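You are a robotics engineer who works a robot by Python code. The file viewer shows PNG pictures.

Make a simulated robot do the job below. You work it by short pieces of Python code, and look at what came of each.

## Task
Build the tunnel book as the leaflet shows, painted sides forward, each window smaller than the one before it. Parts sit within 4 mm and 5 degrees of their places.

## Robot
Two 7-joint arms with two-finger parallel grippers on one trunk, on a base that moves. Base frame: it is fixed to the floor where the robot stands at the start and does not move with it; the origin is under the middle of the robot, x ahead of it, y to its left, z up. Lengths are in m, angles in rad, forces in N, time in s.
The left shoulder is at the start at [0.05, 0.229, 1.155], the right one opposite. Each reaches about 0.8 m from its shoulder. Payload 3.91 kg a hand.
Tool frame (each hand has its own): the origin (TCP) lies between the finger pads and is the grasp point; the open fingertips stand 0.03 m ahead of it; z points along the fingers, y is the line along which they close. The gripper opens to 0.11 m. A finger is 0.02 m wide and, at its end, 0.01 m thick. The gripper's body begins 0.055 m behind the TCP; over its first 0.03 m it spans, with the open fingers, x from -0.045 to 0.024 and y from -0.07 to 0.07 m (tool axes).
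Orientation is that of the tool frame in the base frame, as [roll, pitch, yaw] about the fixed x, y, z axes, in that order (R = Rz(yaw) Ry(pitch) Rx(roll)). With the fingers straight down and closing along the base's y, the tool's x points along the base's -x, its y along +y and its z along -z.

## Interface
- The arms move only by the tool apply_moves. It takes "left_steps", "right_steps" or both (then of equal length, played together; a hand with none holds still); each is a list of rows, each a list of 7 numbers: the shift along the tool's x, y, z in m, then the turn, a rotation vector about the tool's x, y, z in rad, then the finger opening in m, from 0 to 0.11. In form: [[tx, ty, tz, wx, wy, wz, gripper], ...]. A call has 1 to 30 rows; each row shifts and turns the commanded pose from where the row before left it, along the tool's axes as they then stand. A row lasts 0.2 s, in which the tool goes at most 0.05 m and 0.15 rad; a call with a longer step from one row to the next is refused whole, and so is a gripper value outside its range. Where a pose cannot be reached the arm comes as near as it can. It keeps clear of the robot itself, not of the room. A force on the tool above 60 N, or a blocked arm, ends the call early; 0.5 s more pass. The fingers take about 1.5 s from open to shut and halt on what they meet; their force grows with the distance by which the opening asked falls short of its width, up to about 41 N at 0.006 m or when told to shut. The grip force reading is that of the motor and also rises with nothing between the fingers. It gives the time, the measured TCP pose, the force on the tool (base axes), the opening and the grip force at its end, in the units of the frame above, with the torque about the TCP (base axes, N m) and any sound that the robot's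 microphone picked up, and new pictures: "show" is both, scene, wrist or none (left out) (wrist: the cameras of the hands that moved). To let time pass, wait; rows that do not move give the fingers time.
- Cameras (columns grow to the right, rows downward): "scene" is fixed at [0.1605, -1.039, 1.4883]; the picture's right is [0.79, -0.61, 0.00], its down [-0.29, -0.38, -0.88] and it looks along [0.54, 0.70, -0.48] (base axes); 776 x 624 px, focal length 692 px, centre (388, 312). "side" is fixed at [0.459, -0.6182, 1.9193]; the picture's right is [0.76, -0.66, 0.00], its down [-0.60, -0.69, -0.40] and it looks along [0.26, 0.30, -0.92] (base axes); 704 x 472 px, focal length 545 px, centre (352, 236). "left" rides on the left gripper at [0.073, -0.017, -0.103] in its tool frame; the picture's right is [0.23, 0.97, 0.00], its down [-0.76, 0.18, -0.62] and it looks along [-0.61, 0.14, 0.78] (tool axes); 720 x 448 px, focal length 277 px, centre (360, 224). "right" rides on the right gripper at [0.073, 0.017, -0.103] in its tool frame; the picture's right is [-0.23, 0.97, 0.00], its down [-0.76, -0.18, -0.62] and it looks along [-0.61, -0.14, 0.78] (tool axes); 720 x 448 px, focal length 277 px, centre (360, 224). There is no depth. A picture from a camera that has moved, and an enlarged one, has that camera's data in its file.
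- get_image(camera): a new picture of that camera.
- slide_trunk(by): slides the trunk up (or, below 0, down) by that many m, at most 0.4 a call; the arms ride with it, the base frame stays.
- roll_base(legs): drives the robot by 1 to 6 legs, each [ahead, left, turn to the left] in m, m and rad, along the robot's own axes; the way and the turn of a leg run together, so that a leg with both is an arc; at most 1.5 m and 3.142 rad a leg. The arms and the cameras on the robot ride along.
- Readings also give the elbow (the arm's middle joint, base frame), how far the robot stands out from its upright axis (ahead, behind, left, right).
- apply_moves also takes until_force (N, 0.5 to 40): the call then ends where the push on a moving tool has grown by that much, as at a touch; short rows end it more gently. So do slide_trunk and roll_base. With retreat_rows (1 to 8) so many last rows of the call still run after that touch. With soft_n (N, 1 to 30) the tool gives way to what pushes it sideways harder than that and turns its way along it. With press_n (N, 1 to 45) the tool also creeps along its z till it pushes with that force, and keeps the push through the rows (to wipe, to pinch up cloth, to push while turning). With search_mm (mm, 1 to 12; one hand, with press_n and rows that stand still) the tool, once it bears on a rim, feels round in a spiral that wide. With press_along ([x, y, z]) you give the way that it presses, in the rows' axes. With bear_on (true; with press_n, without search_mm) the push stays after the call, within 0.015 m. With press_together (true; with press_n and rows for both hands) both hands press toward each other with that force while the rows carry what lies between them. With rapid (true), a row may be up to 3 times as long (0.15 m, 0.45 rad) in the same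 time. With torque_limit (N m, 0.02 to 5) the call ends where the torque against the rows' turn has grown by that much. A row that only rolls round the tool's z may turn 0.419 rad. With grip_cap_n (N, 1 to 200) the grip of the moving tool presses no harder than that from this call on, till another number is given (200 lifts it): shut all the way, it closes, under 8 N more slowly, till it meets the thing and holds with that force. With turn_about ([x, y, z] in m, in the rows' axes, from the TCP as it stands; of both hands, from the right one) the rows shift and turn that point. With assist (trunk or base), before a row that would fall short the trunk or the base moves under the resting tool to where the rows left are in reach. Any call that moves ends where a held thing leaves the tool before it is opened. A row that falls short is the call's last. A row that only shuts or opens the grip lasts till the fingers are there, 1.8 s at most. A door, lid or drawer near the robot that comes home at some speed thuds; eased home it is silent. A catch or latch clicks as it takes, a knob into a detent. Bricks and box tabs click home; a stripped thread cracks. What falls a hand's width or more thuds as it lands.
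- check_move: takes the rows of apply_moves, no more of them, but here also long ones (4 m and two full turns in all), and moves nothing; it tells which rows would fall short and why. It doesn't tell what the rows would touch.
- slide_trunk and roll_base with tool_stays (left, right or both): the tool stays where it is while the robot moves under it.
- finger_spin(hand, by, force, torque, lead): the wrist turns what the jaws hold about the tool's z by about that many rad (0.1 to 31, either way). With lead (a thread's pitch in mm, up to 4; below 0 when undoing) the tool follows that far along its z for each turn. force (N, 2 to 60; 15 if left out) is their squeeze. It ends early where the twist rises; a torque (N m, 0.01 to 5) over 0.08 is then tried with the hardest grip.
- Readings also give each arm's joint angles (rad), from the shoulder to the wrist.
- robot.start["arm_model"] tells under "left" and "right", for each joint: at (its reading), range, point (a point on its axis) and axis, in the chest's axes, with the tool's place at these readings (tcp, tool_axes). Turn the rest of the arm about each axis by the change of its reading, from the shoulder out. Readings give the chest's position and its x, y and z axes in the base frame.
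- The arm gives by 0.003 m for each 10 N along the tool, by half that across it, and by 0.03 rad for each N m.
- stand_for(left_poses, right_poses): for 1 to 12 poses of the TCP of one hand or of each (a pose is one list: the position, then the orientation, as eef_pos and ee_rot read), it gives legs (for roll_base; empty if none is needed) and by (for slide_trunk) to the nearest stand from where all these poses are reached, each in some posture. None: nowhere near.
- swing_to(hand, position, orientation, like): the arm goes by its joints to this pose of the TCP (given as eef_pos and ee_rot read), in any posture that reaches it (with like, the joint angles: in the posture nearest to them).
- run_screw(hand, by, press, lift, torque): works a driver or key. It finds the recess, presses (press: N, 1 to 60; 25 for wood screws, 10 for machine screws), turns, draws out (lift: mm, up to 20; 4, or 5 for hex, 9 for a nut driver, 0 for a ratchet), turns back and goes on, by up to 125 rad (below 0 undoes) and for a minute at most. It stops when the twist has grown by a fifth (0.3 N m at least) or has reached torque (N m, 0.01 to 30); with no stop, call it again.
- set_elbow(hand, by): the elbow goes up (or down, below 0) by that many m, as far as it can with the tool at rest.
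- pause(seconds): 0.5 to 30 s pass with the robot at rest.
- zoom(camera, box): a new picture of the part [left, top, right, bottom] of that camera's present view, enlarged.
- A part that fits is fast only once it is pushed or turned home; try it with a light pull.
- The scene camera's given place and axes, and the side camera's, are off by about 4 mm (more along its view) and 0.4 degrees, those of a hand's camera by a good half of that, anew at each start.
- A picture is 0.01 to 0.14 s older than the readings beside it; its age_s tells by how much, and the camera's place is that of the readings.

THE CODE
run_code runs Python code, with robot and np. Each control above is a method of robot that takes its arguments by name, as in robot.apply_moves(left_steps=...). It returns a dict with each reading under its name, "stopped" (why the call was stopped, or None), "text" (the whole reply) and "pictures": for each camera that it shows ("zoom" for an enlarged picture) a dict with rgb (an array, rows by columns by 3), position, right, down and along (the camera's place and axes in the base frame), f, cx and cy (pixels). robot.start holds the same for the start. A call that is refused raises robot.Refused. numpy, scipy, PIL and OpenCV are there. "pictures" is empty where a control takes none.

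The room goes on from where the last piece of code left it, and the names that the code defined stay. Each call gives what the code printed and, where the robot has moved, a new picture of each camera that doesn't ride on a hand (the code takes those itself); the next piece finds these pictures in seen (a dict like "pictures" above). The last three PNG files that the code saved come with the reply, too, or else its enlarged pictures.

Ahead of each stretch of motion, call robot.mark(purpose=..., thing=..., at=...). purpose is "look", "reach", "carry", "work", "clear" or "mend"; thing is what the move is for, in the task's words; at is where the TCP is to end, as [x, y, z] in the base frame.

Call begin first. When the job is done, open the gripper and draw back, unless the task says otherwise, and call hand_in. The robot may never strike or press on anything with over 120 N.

Request:
begin()

```text
The code runs in /workdir/runs/start0.
time_s: 0.0
left_eef_pos: [0.3517, 0.0049, 1.1508]
left_ee_rot: [-3.141, 0.0, -3.14]
left_force: [0.2, -0.1, 0.1]
left_moment: [0.02, 0.0, 0.02]
left_grip_width: 0.1096
left_grip_force: 0.1
left_joint angles: [1.906, 0.274, -1.332, 1.761, -1.18, 1.817, -1.566]
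left_elbow: [0.3355, 0.2965, 1.2589]
right_eef_pos: [0.3304, -0.2522, 1.1358]
right_ee_rot: [3.14, -0.001, -3.141]
right_force: [-0.6, 0.0, -0.5]
right_moment: [-0.03, 0.02, 0.02]
right_grip_width: 0.1097
right_grip_force: 0.0
right_joint angles: [-0.243, 2.26, 0.618, 2.136, -0.857, 1.44, -2.323]
right_elbow: [0.1139, -0.462, 1.349]
trunk travel left (down, up): [-0.375, 0.128]
robot x, y, heading: [-0.002, 0.0015, 0.008]
stands out: [0.407, 0.295, 0.351, 0.534]
chest position: [-0.0005, -0.0005, 1.1545]
chest axes: [[1.0, 0.0, 0.0], [0.0, 1.0, 0.0], [0.0, 0.0, 1.0]]
at 0 s; pictures: scene, side
```

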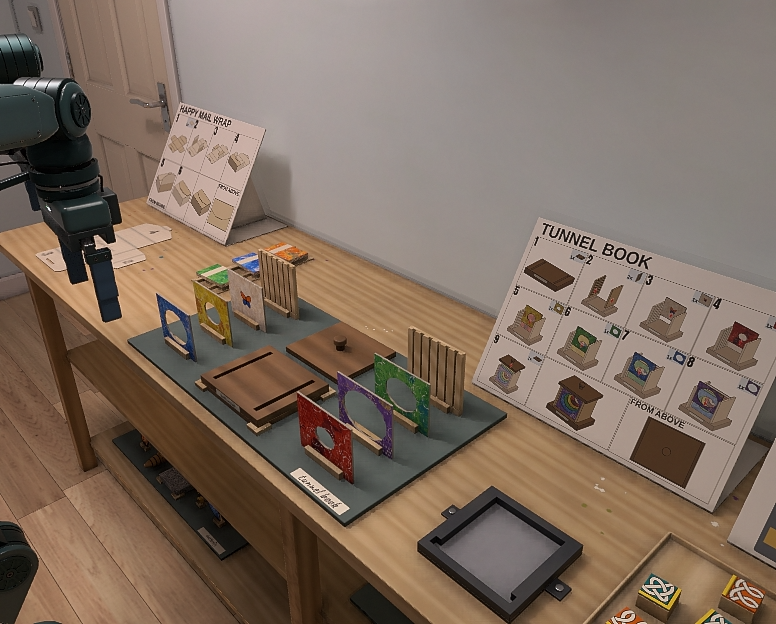

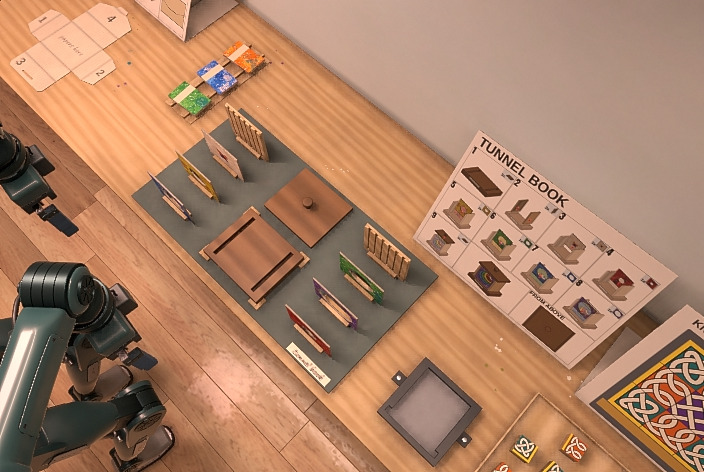

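```python
from PIL import Image
print(robot.start.keys())
def save(p,name):
    Image.fromarray(p['rgb']).save(name)
def zm(cam,box,name):
    r=robot.zoom(camera=cam,box=box)
    p=r['pictures']['zoom']; save(p,name); return p
z1=zm('scene',[470,210,776,520],'leaf.png')
print(z1['rgb'].shape,{k:v for k,v in z1.items() if k!='rgb'})
z2=zm('side',[410,120,690,380],'leaf2.png')
z3=zm('scene',[120,230,520,530],'parts.png')
```

```text
dict_keys(['stopped', 'text', 'time_s', 'left_eef_pos', 'left_ee_rot', 'left_force', 'left_moment', 'left_grip_width', 'left_grip_force', 'left_joint angles', 'left_elbow', 'right_eef_pos', 'right_ee_rot', 'right_force', 'right_moment', 'right_grip_width', 'right_grip_force', 'right_joint angles', 'right_elbow', 'trunk travel left (down, up)', 'robot x, y, heading', 'stands out', 'chest position', 'chest axes', 'pictures', 'arm_model'])
(624, 776, 3) {'position': array([ 0.1605, -1.039 ,  1.4883]), 'right': array([ 0.7922, -0.6102,  0.    ]), 'down': array([-0.2925, -0.3797, -0.8776]), 'along': array([ 0.5356,  0.6953, -0.4793]), 'f': 1394.0, 'cx': -5.0, 'cy': 205.3, 'age_s': 0.051}
at 0 s; pictures: leaf.png, leaf2.png, parts.png
```

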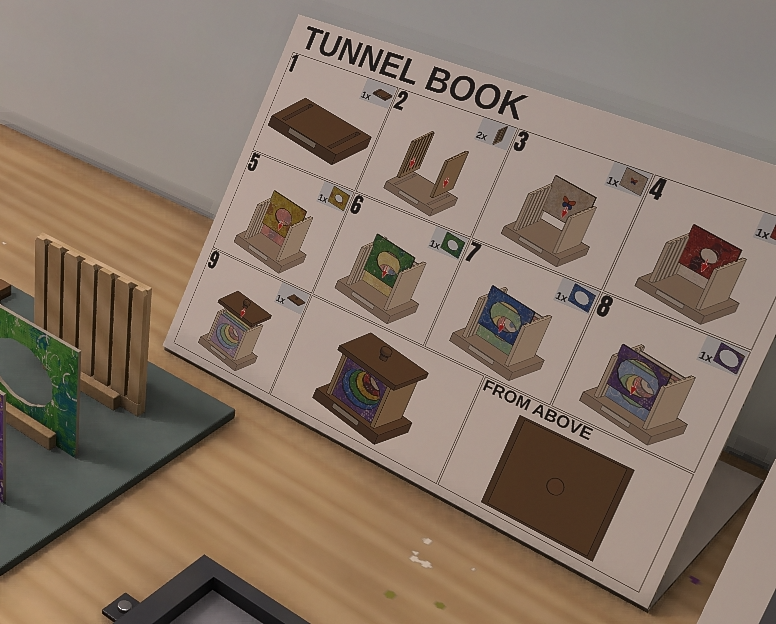

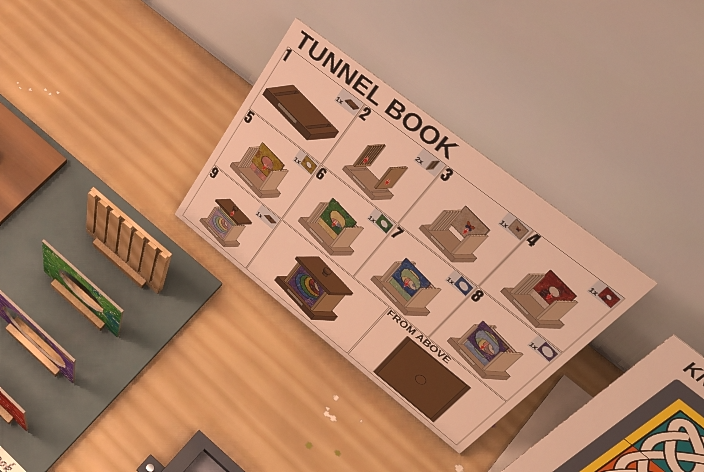

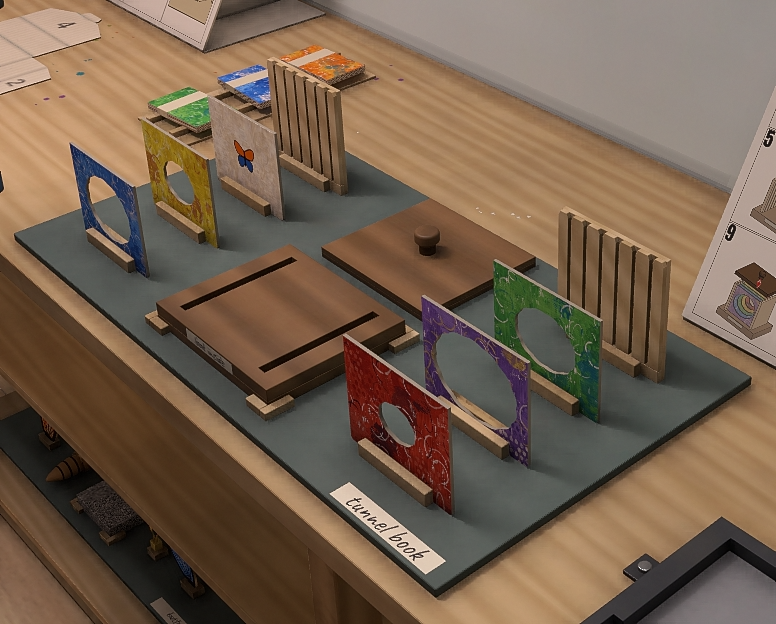

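```python
def mont(ps,name,cols=2):
    ims=[p['rgb'] if isinstance(p,dict) else p for p in ps]
    h=max(i.shape[0] for i in ims); w=max(i.shape[1] for i in ims)
    rows=(len(ims)+cols-1)//cols
    M=np.zeros((rows*h,cols*w,3),np.uint8)
    for k,i in enumerate(ims):
        M[(k//cols)*h:(k//cols)*h+i.shape[0],(k%cols)*w:(k%cols)*w+i.shape[1]]=i
    Image.fromarray(M).save(name)
def Z(cam,box): return robot.zoom(camera=cam,box=box)['pictures']['zoom']
mont([Z('scene',[515,235,645,335]),Z('scene',[625,265,776,385])],'l1.png')
mont([Z('scene',[490,285,620,385]),Z('scene',[610,335,760,450])],'l2.png')
mont([Z('scene',[480,335,630,445]),Z('scene',[610,390,740,500])],'l3.png')
```

```text
at 0 s; pictures: l1.png, l2.png, l3.png
```

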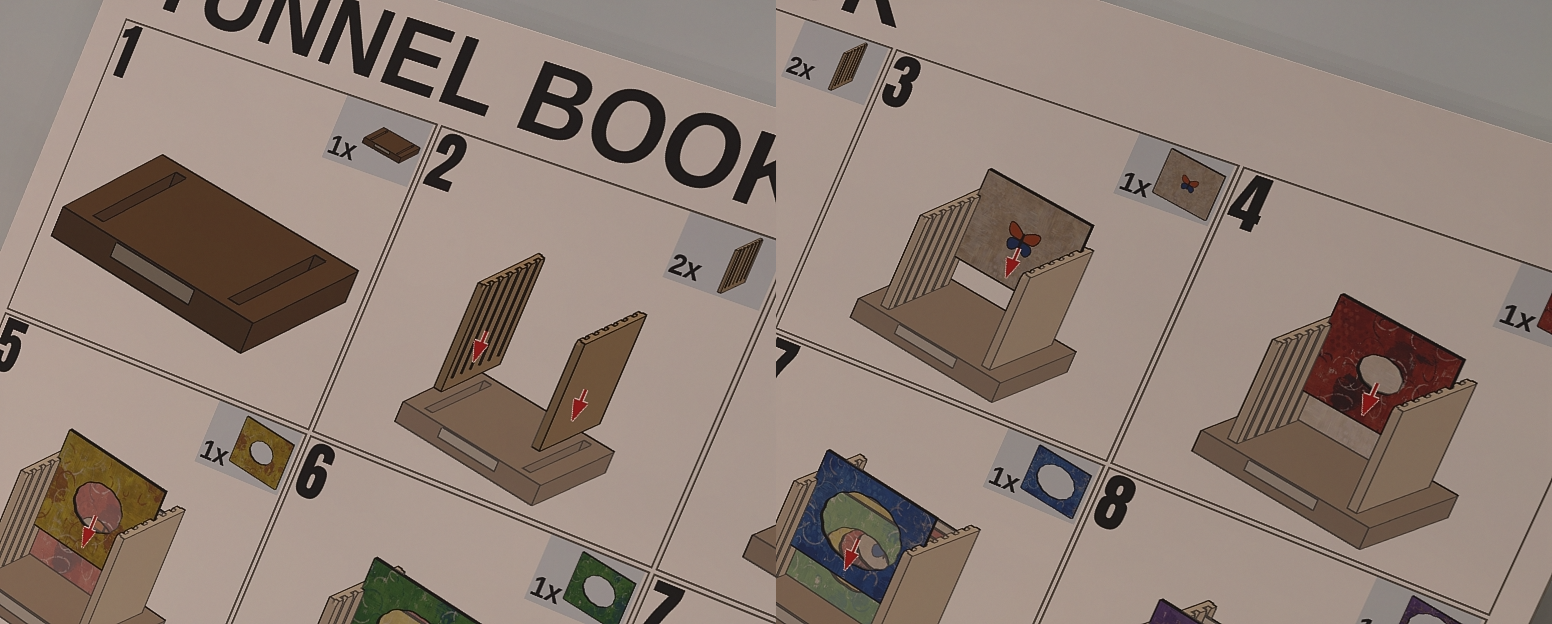

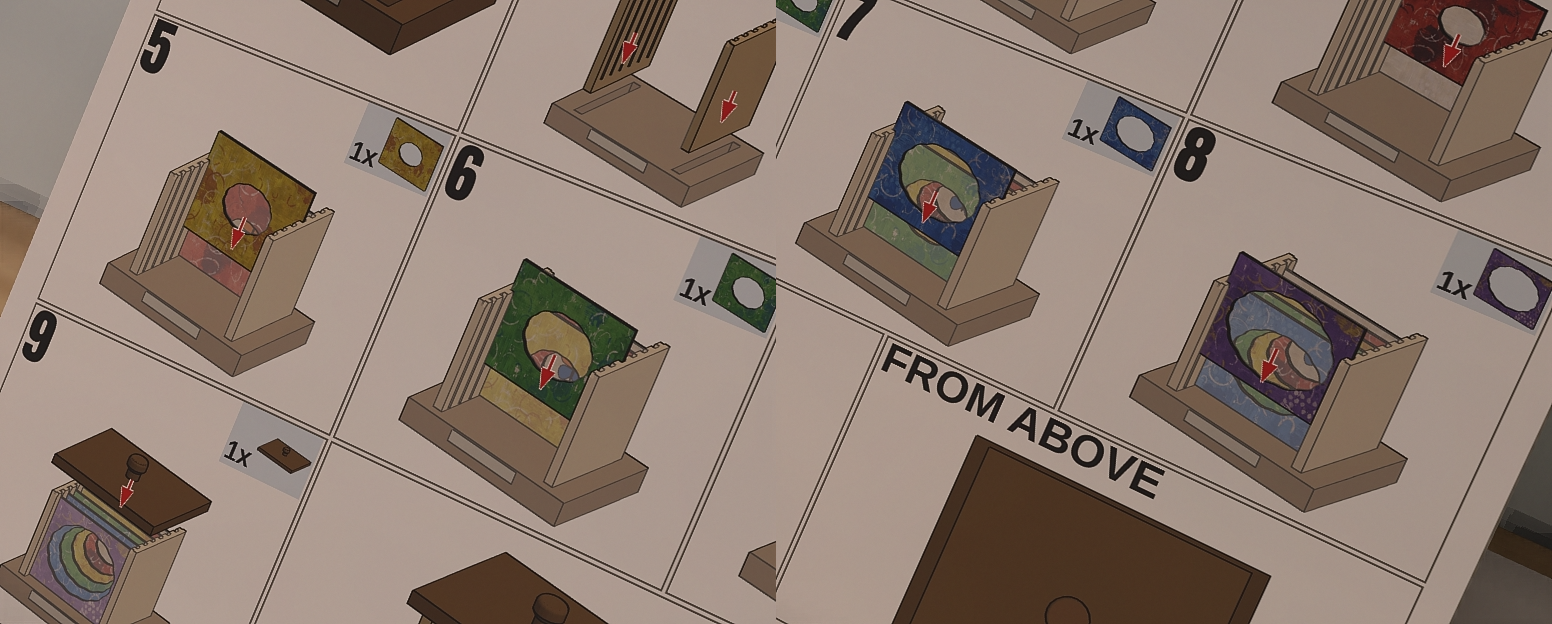

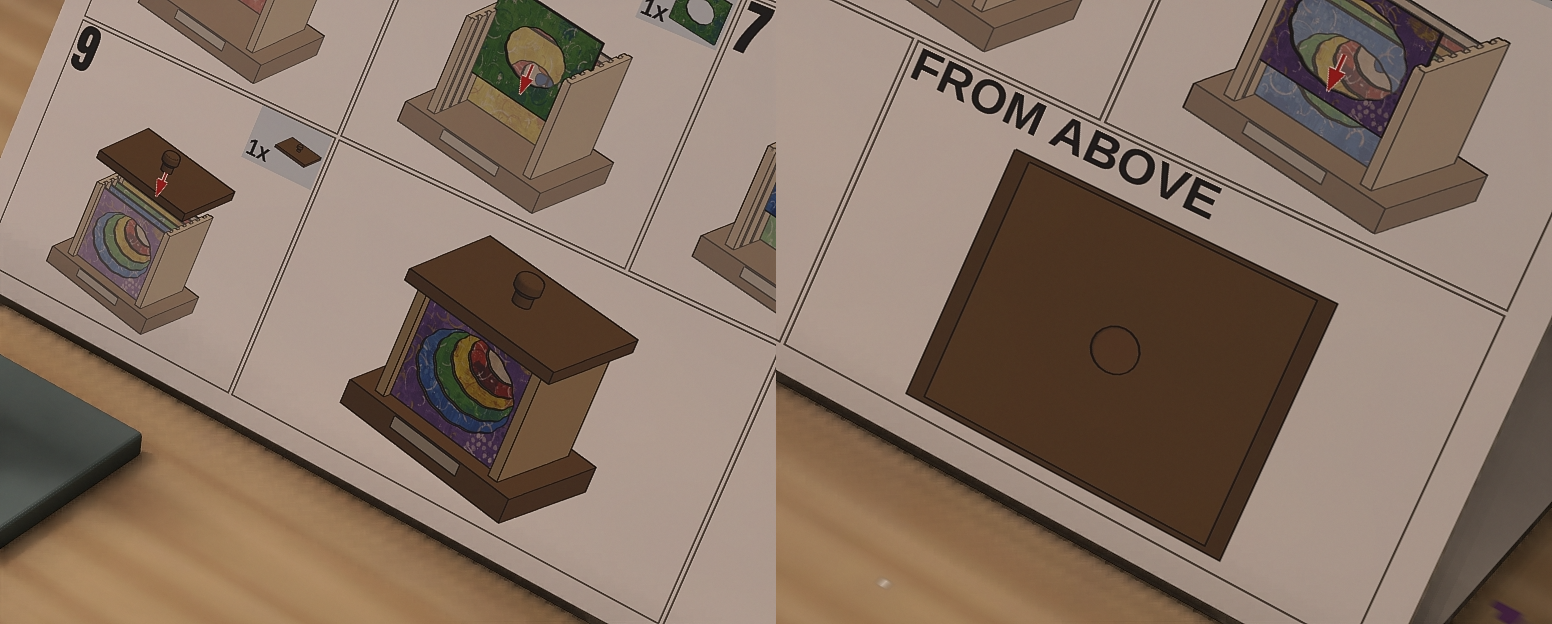

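```python
P={}
P['sc_base']=Z('scene',[185,325,345,445]); P['sd_base']=Z('side',[185,195,325,315])
save(P['sc_base'],'a.png'); save(P['sd_base'],'b.png')
P['lh']=robot.get_image(camera='left')['pictures']['left']
P['rh']=robot.get_image(camera='right')['pictures']['right']
mont([P['lh'],P['rh']],'c.png')
for k in P: print(k,P[k]['rgb'].shape,{a:b for a,b in P[k].items() if a!='rgb'})
```

```text
sc_base (624, 776, 3) {'position': array([ 0.1605, -1.039 ,  1.4883]), 'right': array([ 0.7922, -0.6102,  0.    ]), 'down': array([-0.2925, -0.3797, -0.8776]), 'along': array([ 0.5356,  0.6953, -0.4793]), 'f': 3358.7, 'cx': 984.5, 'cy': -42.0, 'age_s': 0.051}
sd_base (472, 704, 3) {'position': array([ 0.459 , -0.6182,  1.9193]), 'right': array([ 0.755 , -0.6557,  0.    ]), 'down': array([-0.6003, -0.6913, -0.4022]), 'along': array([ 0.2637,  0.3036, -0.9156]), 'f': 2144.0, 'cx': 733.5, 'cy': 161.3, 'age_s': 0.053}
lh (448, 720, 3) {'position': array([ 0.2789, -0.0125,  1.2523]), 'right': array([-2.284e-01,  9.736e-01, -4.000e-04]), 'down': array([0.7613, 0.1788, 0.6232]), 'along': array([ 0.6068,  0.142 , -0.782 ]), 'f': 276.6, 'cx': 360.0, 'cy': 224.0, 'age_s': 0.035}
rh (448, 720, 3) {'position': array([ 0.2558, -0.2343,  1.2392]), 'right': array([0.2269, 0.9739, 0.001 ]), 'down': array([ 0.7611, -0.178 ,  0.6236]), 'along': array([ 0.6075, -0.1407, -0.7817]), 'f': 276.6, 'cx': 360.0, 'cy': 224.0, 'age_s': 0.051}
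at 0 s; pictures: a.png, b.png, c.png
```

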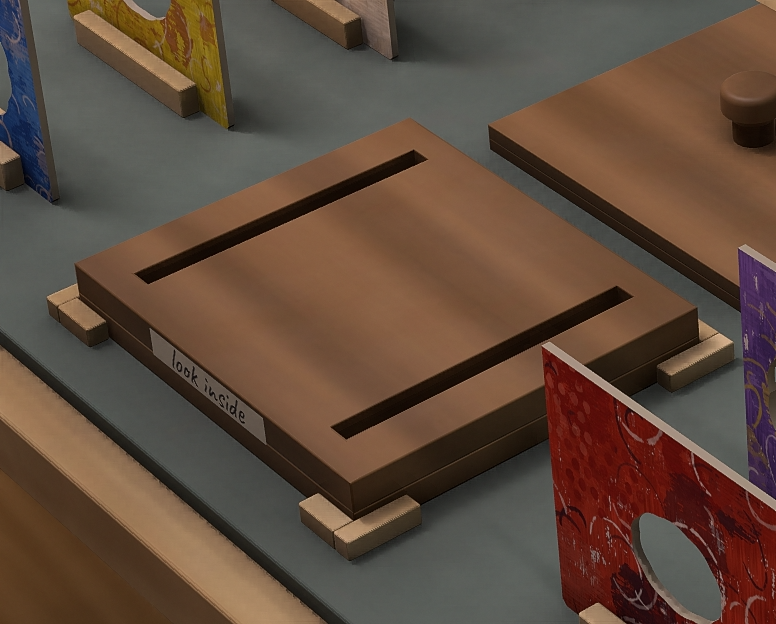

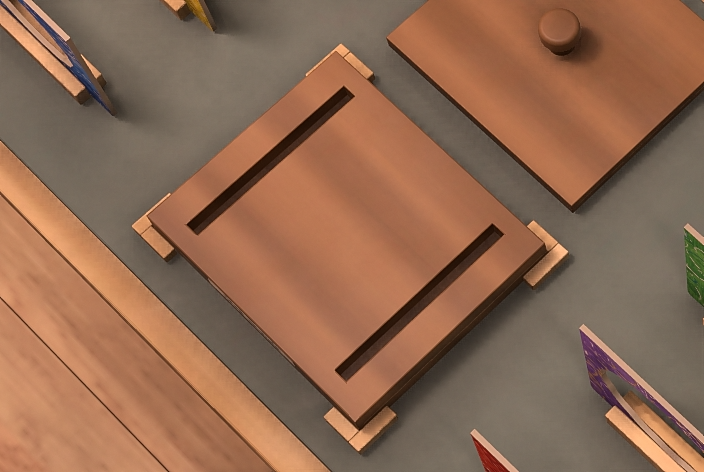

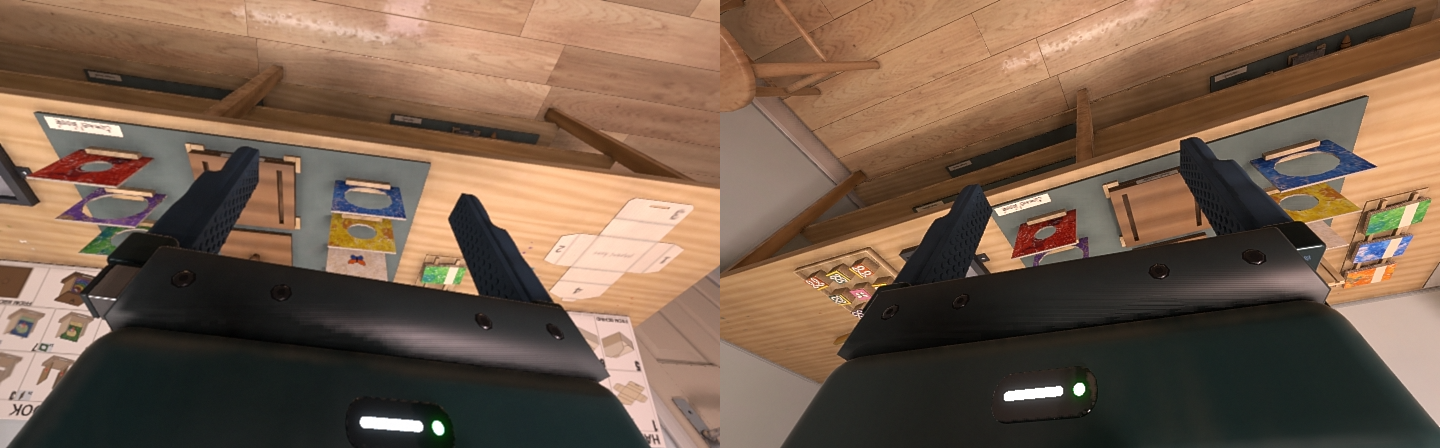

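```python
def ray(p,u,v):
    d=np.array(p['along'])+np.array(p['right'])*(u-p['cx'])/p['f']+np.array(p['down'])*(v-p['cy'])/p['f']
    return np.array(p['position']),d/np.linalg.norm(d)
def proj(p,X):
    d=np.array(X)-p['position']; z=d@p['along']
    return np.stack([p['cx']+p['f']*(d@p['right'])/z,p['cy']+p['f']*(d@p['down'])/z],-1)
def tri(*obs):
    A=np.zeros((3,3));b=np.zeros(3);R=[]
    for p,u,v in obs:
        o,d=ray(p,u,v);M=np.eye(3)-np.outer(d,d);A+=M;b+=M@o;R.append((o,M))
    X=np.linalg.solve(A,b)
    return X,[round(float(np.linalg.norm(M@(X-o)))*1000,1) for o,M in R]
def onz(p,u,v,z):
    o,d=ray(p,u,v);return o+d*(z-o[2])/d[2]
np.set_printoptions(precision=4,suppress=True,linewidth=160)
a,b=P['sc_base'],P['sd_base']
pts={'FL':((76,263),(149,217)),'FR':((352,485),(357,421)),'BR':((697,308),(546,243)),'BL':((409,118),(337,51)),
'sL_FL':((135,273),(186,224)),'sL_FR':((148,284),(196,235)),'sL_BL':((415,149),(345,86)),'sL_BR':((428,159),(355,96)),
'sR_FL':((331,428),(335,370)),'sR_FR':((346,439),(346,381)),'sR_BL':((618,286),(493,223)),'sR_BR':((634,297),(504,234)),
'lidFL':((489,125),(387,38))}
for k,(s,t) in pts.items(): print(k,*tri((a,*s),(b,*t)))
P['sc_R']=Z('scene',[280,310,480,500]); P['sd_R']=Z('side',[275,210,425,370])
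P['sc_L']=Z('scene',[145,235,315,375]); P['sd_L']=Z('side',[135,95,285,235])
mont([P['sc_R'],P['sd_R']],'a.png');mont([P['sc_L'],P['sd_L']],'b.png')
```

```text
FL [ 0.5071 -0.0728  0.8335] [1.7, 1.7]
FR [ 0.5242 -0.2395  0.8307] [0.9, 0.9]
BR [ 0.6623 -0.2278  0.834 ] [0.6, 0.6]
BL [ 0.6456 -0.0594  0.8347] [1.4, 1.4]
sL_FL [ 0.5206 -0.0894  0.8327] [1.0, 1.0]
sL_FR [ 0.5211 -0.0984  0.8327] [0.9, 0.9]
sL_BL [ 0.6361 -0.0804  0.8351] [1.0, 1.0]
sL_BR [ 0.6367 -0.0889  0.8348] [1.0, 1.0]
sR_FL [ 0.5324 -0.2098  0.8318] [0.7, 0.7]
sR_FR [ 0.5331 -0.2188  0.8324] [0.7, 0.7]
sR_BL [ 0.648  -0.1997  0.8339] [0.4, 0.4]
sR_BR [ 0.6486 -0.2088  0.834 ] [0.3, 0.3]
lidFL [ 0.6744 -0.0664  0.8243] [0.9, 0.9]
at 0 s; pictures: a.png, b.png
```

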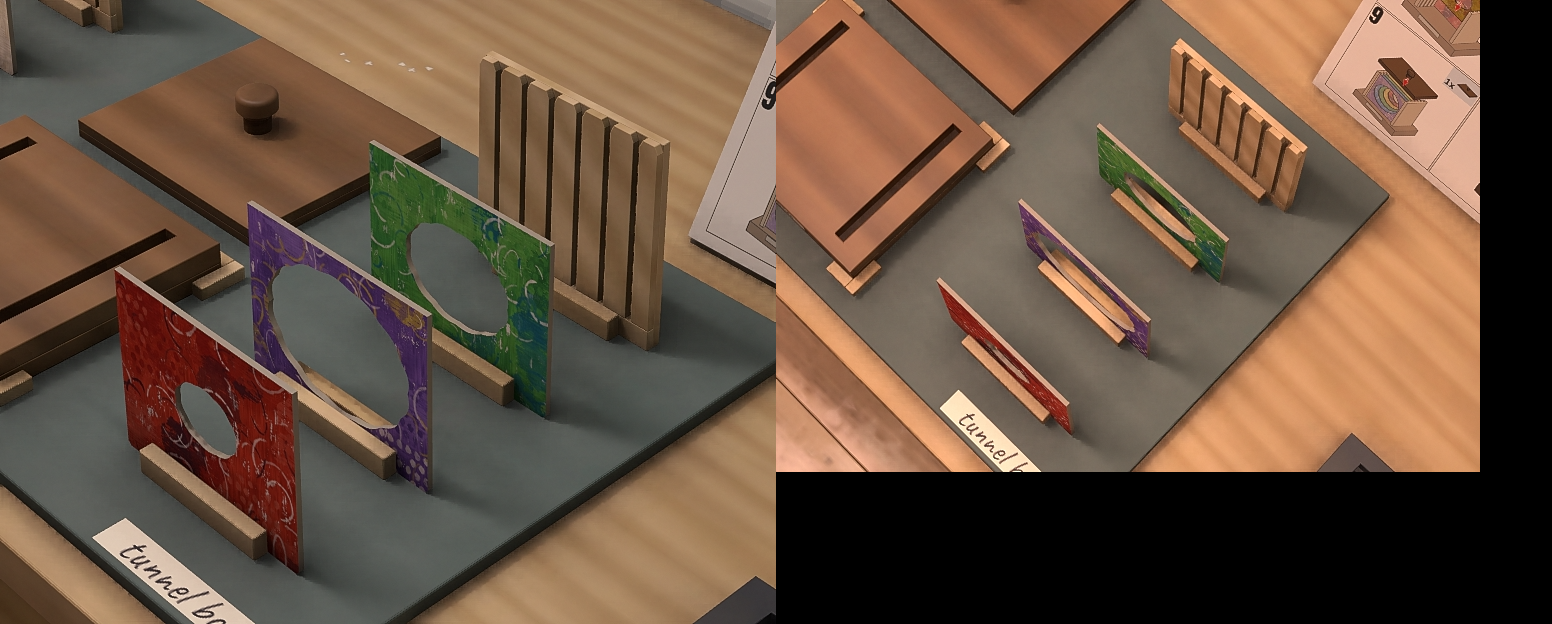

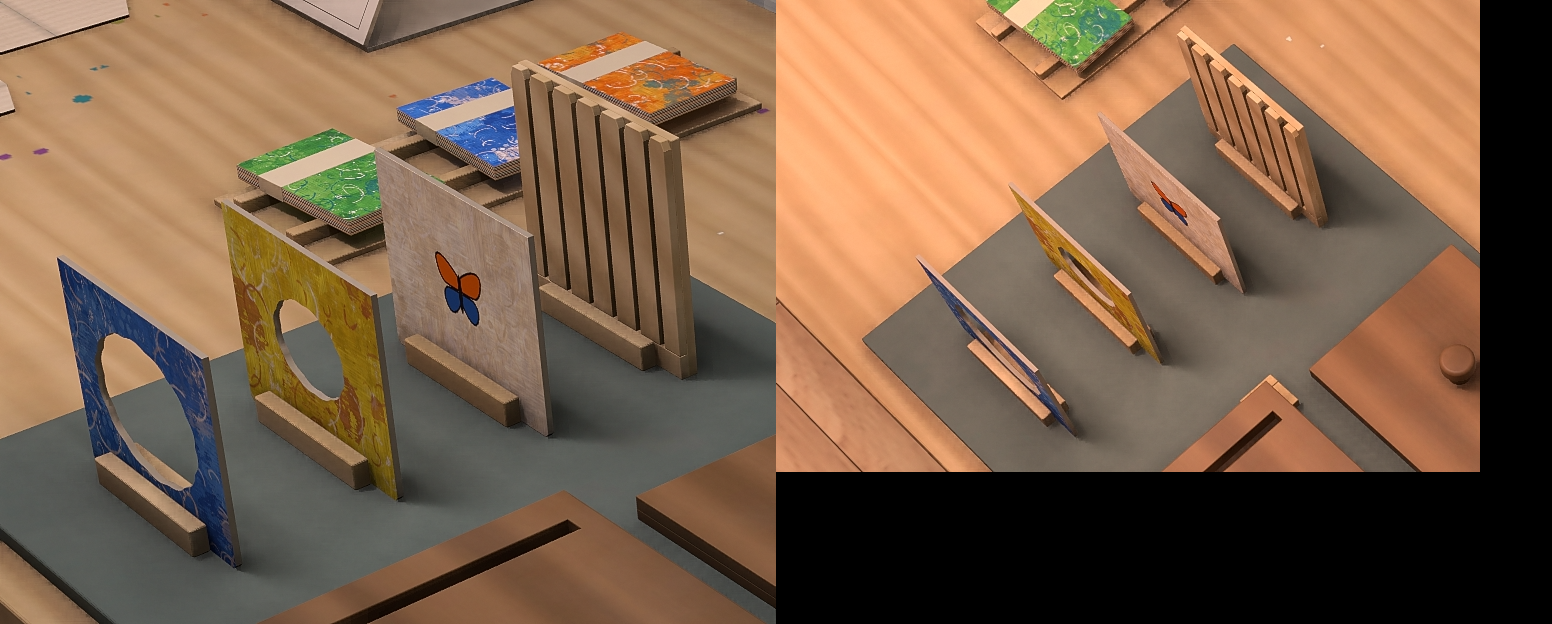

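```python
P['sc_wR']=Z('scene',[375,318,504,422]); P['sd_wR']=Z('side',[330,213,447,292])
P['sc_wL']=Z('scene',[215,235,344,339]); P['sd_wL']=Z('side',[190,95,307,174])
def up(p,box,s=3):
    im=Image.fromarray(p['rgb']).crop(box); return np.array(im.resize((im.width*s,im.height*s),Image.BICUBIC))
mont([up(P['sc_wR'],(180,30,560,600),2),up(P['sd_wR'],(180,30,520,440),2)],'a.png')
mont([up(P['sc_wL'],(220,60,540,540),2),up(P['sd_wL'],(180,30,520,440),2)],'b.png')
```

```text
at 0 s; pictures: a.png, b.png
```

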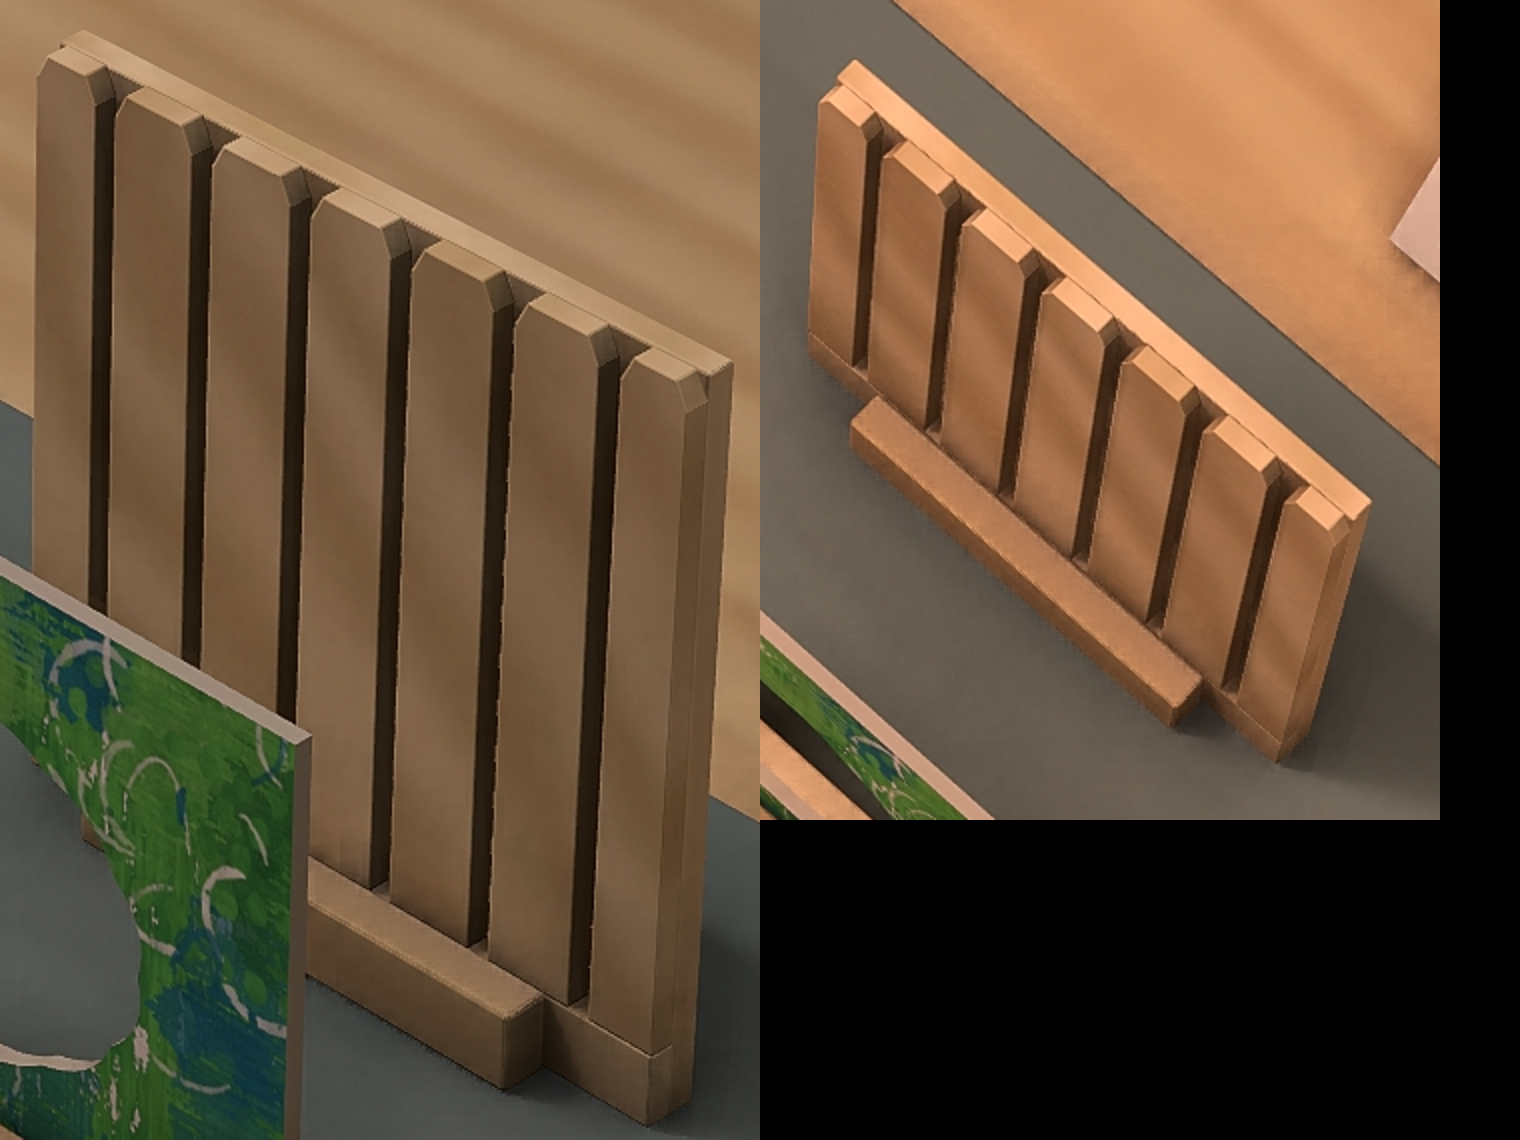

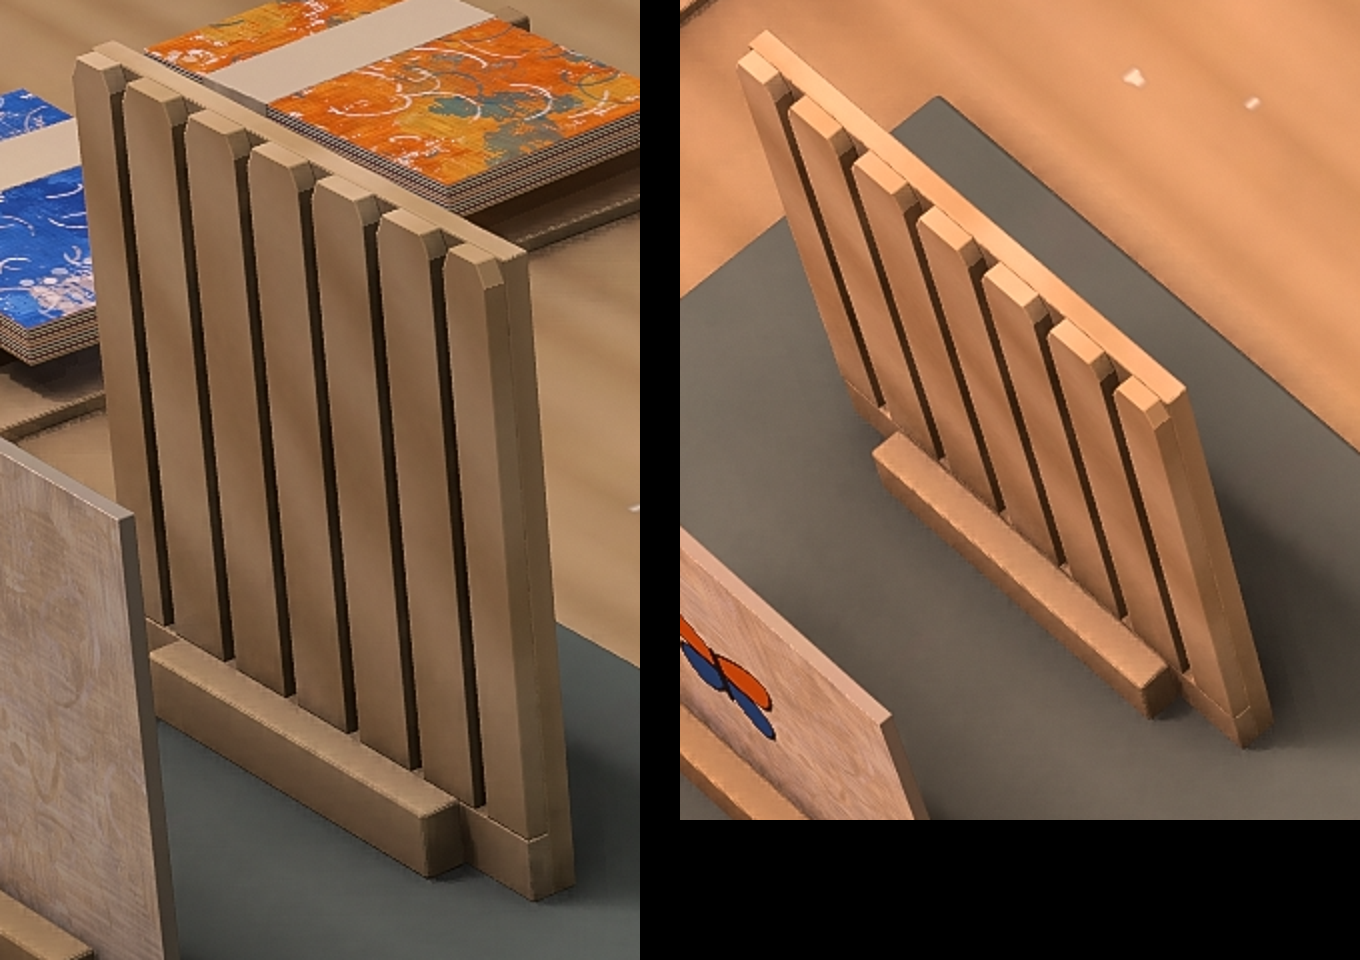

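```python
OBS={}
def add(name,*o): OBS[name]=list(o)
for k,(s,t) in pts.items(): add('b_'+k if k!='lidFL' else k,(P['sc_base'],*s),(P['sd_base'],*t))
def wR(n,s,t): add(n,(P['sc_wR'],180+s[0]/2,30+s[1]/2),(P['sd_wR'],180+(t[0]-760)/2,30+t[1]/2))
def wL(n,s,t): add(n,(P['sc_wL'],220+s[0]/2,60+s[1]/2),(P['sd_wL'],180+(t[0]-680)/2,30+t[1]/2))
wR('wR_topBL',(82,30),(855,60)); wR('wR_topBR',(733,363),(1371,502)); wR('wR_botFR',(649,1126),(1279,763)); wR('wR_topMR',(710,376),(1352,521));wR('wR_topML',(61,42),(838,77))
wR('wR_stepFR',(651,1055),(1285,742))
wL('wL_topBL',(113,40),(767,30)); wL('wL_topBR',(527,252),(1186,388)); wL('wL_botFR',(535,901),(1243,747)); wL('wL_topMR',(506,262),(1169,403)); wL('wL_stepFR',(531,841),(1237,719))
def cR(n,s,t): add(n,(P['sc_R'],*s),(P['sd_R'],t[0]-776,t[1]))
def cL(n,s,t): add(n,(P['sc_L'],*s),(P['sd_L'],t[0]-776,t[1]))
cR('red_TL',(115,269),(937,281));cR('red_TR',(293,393),(1067,404));cR('red_BR',(298,574),(1071,433))
cR('pur_TL',(247,203),(1018,202));cR('pur_TR',(427,317),(1149,320));cR('pur_BR',(427,494),(1147,359))
cR('grn_TL',(370,143),(1097,126));cR('grn_TR',(549,246),(1227,240));cR('grn_BR',(545,417),(1221,283))
cL('blu_TL',(57,258),(916,258));cL('blu_TR',(203,360),(1036,373));cL('blu_BR',(235,568),(1075,436))
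cL('yel_TL',(221,201),(1009,185));cL('yel_TR',(372,296),(1129,295));cL('yel_BR',(398,500),(1160,364))
cL('but_TL',(375,149),(1099,115));cL('but_TR',(528,238),(1218,221));cL('but_BR',(547,437),(1243,294))
for k,o in OBS.items(): print(k,*tri(*o))
P['sc_lid']=Z('scene',[275,300,404,404]); P['sd_lid']=Z('side',[240,160,375,251])
mont([P['sc_lid'],P['sd_lid']],'a.png')
```

```text
b_FL [ 0.5071 -0.0728  0.8335] [1.7, 1.7]
b_FR [ 0.5242 -0.2395  0.8307] [0.9, 0.9]
b_BR [ 0.6623 -0.2278  0.834 ] [0.6, 0.6]
b_BL [ 0.6456 -0.0594  0.8347] [1.4, 1.4]
b_sL_FL [ 0.5206 -0.0894  0.8327] [1.0, 1.0]
b_sL_FR [ 0.5211 -0.0984  0.8327] [0.9, 0.9]
b_sL_BL [ 0.6361 -0.0804  0.8351] [1.0, 1.0]
b_sL_BR [ 0.6367 -0.0889  0.8348] [1.0, 1.0]
b_sR_FL [ 0.5324 -0.2098  0.8318] [0.7, 0.7]
b_sR_FR [ 0.5331 -0.2188  0.8324] [0.7, 0.7]
b_sR_BL [ 0.648  -0.1997  0.8339] [0.4, 0.4]
b_sR_BR [ 0.6486 -0.2088  0.834 ] [0.3, 0.3]
lidFL [ 0.6744 -0.0664  0.8243] [0.9, 0.9]
wR_topBL [ 0.7861 -0.2896  0.9307] [0.1, 0.1]
wR_topBR [ 0.7975 -0.4043  0.9301] [0.8, 0.8]
wR_botFR [ 0.7904 -0.4047  0.8139] [0.9, 0.9]
wR_topMR [ 0.7929 -0.4047  0.9301] [0.9, 0.9]
wR_topML [ 0.782  -0.2901  0.9304] [0.2, 0.2]
wR_stepFR [ 0.7902 -0.4047  0.8256] [0.7, 0.7]
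wL_topBL [0.7447 0.1364 0.9313] [1.8, 1.8]
wL_topBR [0.7561 0.0221 0.9309] [1.2, 1.2]
wL_botFR [0.7488 0.0225 0.8147] [0.9, 0.9]
wL_topMR [0.752  0.0218 0.9304] [1.2, 1.2]
wL_stepFR [0.7486 0.0216 0.8265] [1.1, 1.1]
red_TL [ 0.558  -0.3084  0.9085] [0.4, 0.4]
red_TR [ 0.5708 -0.4253  0.907 ] [0.1, 0.1]
red_BR [ 0.5711 -0.4238  0.8086] [0.4, 0.4]
pur_TL [ 0.6321 -0.3013  0.9094] [0.2, 0.2]
pur_TR [ 0.6455 -0.4183  0.9074] [0.0, 0.0]
pur_BR [ 0.6441 -0.4198  0.8117] [0.4, 0.4]
grn_TL [ 0.7071 -0.2946  0.9098] [0.1, 0.1]
grn_TR [ 0.7193 -0.4118  0.9093] [0.0, 0.0]
grn_BR [ 0.7191 -0.4132  0.814 ] [0.1, 0.1]
blu_TL [0.5163 0.1187 0.9086] [2.3, 2.3]
blu_TR [0.5283 0.0005 0.9084] [1.9, 1.9]
blu_BR [0.5287 0.0035 0.811 ] [1.6, 1.6]
yel_TL [0.5908 0.1245 0.9104] [2.3, 2.3]
yel_TR [0.6031 0.0073 0.9097] [1.8, 1.8]
yel_BR [0.603  0.0092 0.8127] [0.9, 0.9]
but_TL [0.6653 0.1302 0.9115] [2.2, 2.2]
but_TR [0.6771 0.0139 0.9105] [1.7, 1.7]
but_BR [0.6771 0.0156 0.8137] [1.1, 1.1]
at 0 s; pictures: a.png
```

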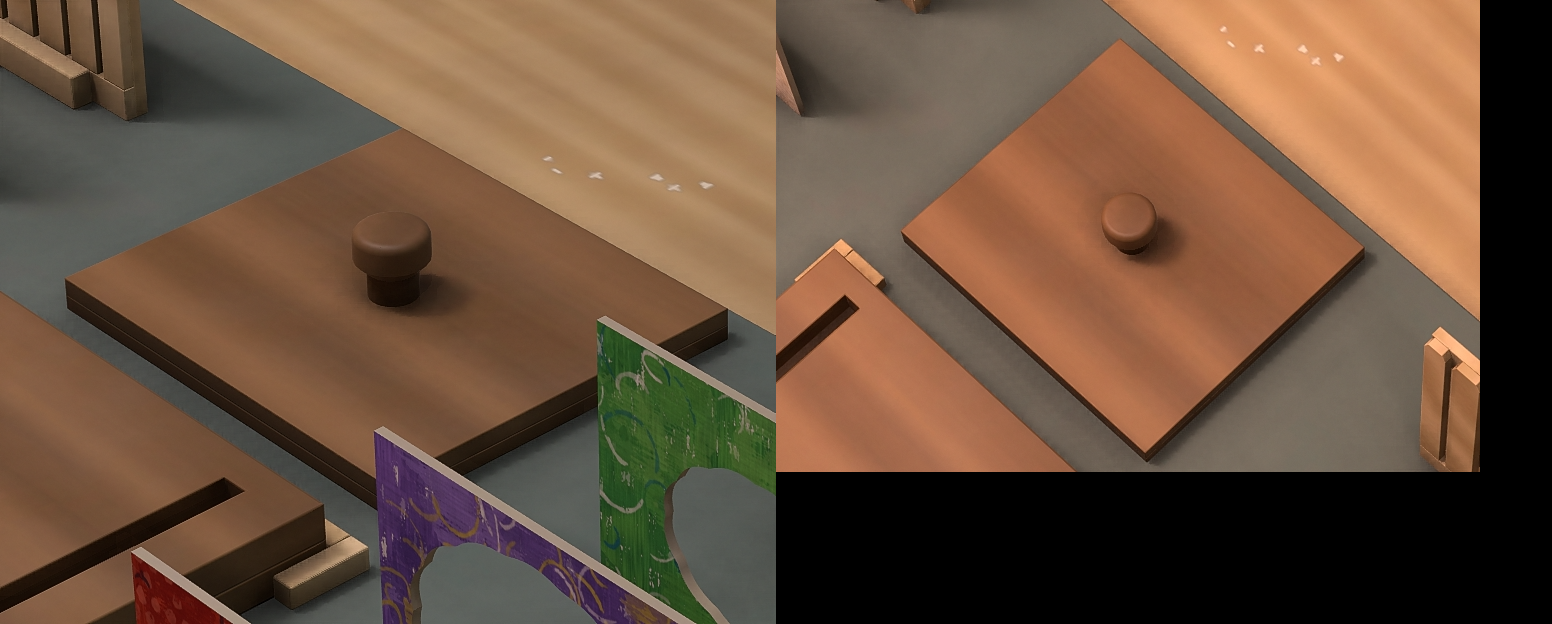

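```python
import time
add('lidFL',(P['sc_lid'],66,280),(P['sd_lid'],902-776,233))
add('lidBR',(P['sc_lid'],728,310),(P['sd_lid'],1364-776,247))
add('lidBL',(P['sc_lid'],401,129),(P['sd_lid'],1120-776,39))
for k in ['lidFL','lidBR','lidBL']: print(k,*tri(*OBS[k]))
print(tri((P['sc_lid'],391.5,230),(P['sd_lid'],1129-776,214)))
P['sc_f']=Z('scene',[20,220,149,324]); P['sd_f']=Z('side',[0,170,117,249]); P['sd_f2']=Z('side',[75,310,192,389])
mont([P['sc_f'],P['sd_f'],P['sd_f2']],'a.png')
print(robot.start['arm_model'])
pi=np.pi
def pose(x,y,z,yaw): return [x,y,z,pi,0,pi+yaw]
th=0.1
L=[pose(0.747,0.079,0.94,th-pi/2),pose(0.747,0.079,0.99,th-pi/2),pose(0.58,-0.09,0.95,th),pose(0.672,0.072,0.925,th-pi/2),pose(0.63,-0.145,1.05,th-pi/2),pose(0.63,-0.145,0.94,th-pi/2),pose(0.523,0.06,0.925,th-pi/2)]
R=[pose(0.788,-0.347,0.94,th+pi/2),pose(0.788,-0.347,0.99,th+pi/2),pose(0.59,-0.21,0.95,th),pose(0.565,-0.366,0.925,th+pi/2),pose(0.61,-0.145,1.05,th+pi/2),pose(0.748,-0.135,0.86,th),pose(0.585,-0.149,0.98,th)]
print(robot.stand_for(left_poses=L,right_poses=R))
```

```text
lidFL [ 0.6741 -0.0669  0.8242] [0.9, 0.9]
lidBR [ 0.8216 -0.2046  0.8253] [0.3, 0.3]
lidBL [ 0.8063 -0.0543  0.826 ] [0.8, 0.8]
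(array([ 0.7485, -0.1348,  0.847 ]), [0.5, 0.5])
{'left': {'at': [1.90625, 0.27349, -1.33256, 1.76121, -1.17914, 1.81619, -1.56573], 'range': [[-1.15192, 2.96706], [-0.40143, 2.56563], [-2.56563, 2.56563], [0.03491, 2.51327], [-2.86234, 2.86234], [-2.00713, 2.00713], [-3.00197, 3.00197]], 'point': [[0.05, 0.1646, 0.0], [0.05, 0.229, 0.0], [0.1346, 0.2541, 0.0295], [0.3352, 0.294, 0.1044], [0.3533, 0.2027, 0.1352], [0.3522, 0.0048, 0.1849], [0.3522, 0.0048, 0.1299]], 'axis': [[0.0, -1.0, 0.0], [-0.3292, 0.0, 0.9443], [-0.9092, -0.2701, -0.317], [0.3801, -0.2272, -0.8966], [0.005, 0.9698, -0.2437], [1.0, -0.0053, -0.0004], [0.0004, 0.0008, 1.0]], 'slides': [False, False, False, False, False, False, False], 'tcp': [0.3522, 0.0047, -0.0051], 'tool_axes': [[-1.0, 0.0002, 0.0004], [0.0002, 1.0, -0.0008], [-0.0004, -0.0008, -1.0]]}, 'right': {'at': [-0.24243, 2.26038, 0.61715, 2.13576, -0.85696, 1.43937, -2.32286], 'range': [[-1.15192, 2.96706], [-0.40143, 2.56563], [-2.56563, 2.56563], [0.03491, 2.51327], [-2.86234, 2.86234], [-2.00713, 2.00713], [-3.00197, 3.00197]], 'point': [[0.05, -0.1646, 0.0], [0.05, -0.229, 0.0], [0.0642, -0.3008, 0.0574], [0.1153, -0.4608, 0.1962], [0.1925, -0.4004, 0.1967], [0.3307, -0.2527, 0.1702], [0.3308, -0.2526, 0.1152]], 'axis': [[0.0, -1.0, 0.0], [-0.9708, 0.0, 0.24], [0.1527, -0.7715, 0.6176], [-0.4108, 0.5188, 0.7497], [0.6774, 0.7241, -0.1299], [-0.7302, 0.6832, 0.0004], [0.0005, 0.0012, -1.0]], 'slides': [False, False, False, False, False, False, False], 'tcp': [0.3308, -0.2525, -0.0198], 'tool_axes': [[-1.0, 0.0001, -0.0005], [0.0001, 1.0, 0.0012], [0.0005, 0.0012, -1.0]]}}
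{'stopped': None, 'text': 'legs: [[0.225, 0.0, 0.0]]\nby: 0.0', 'legs': [[0.225, 0.0, 0.0]], 'by': 0.0, 'pictures': {}}
at 0 s; pictures: scene, side, a.png
```

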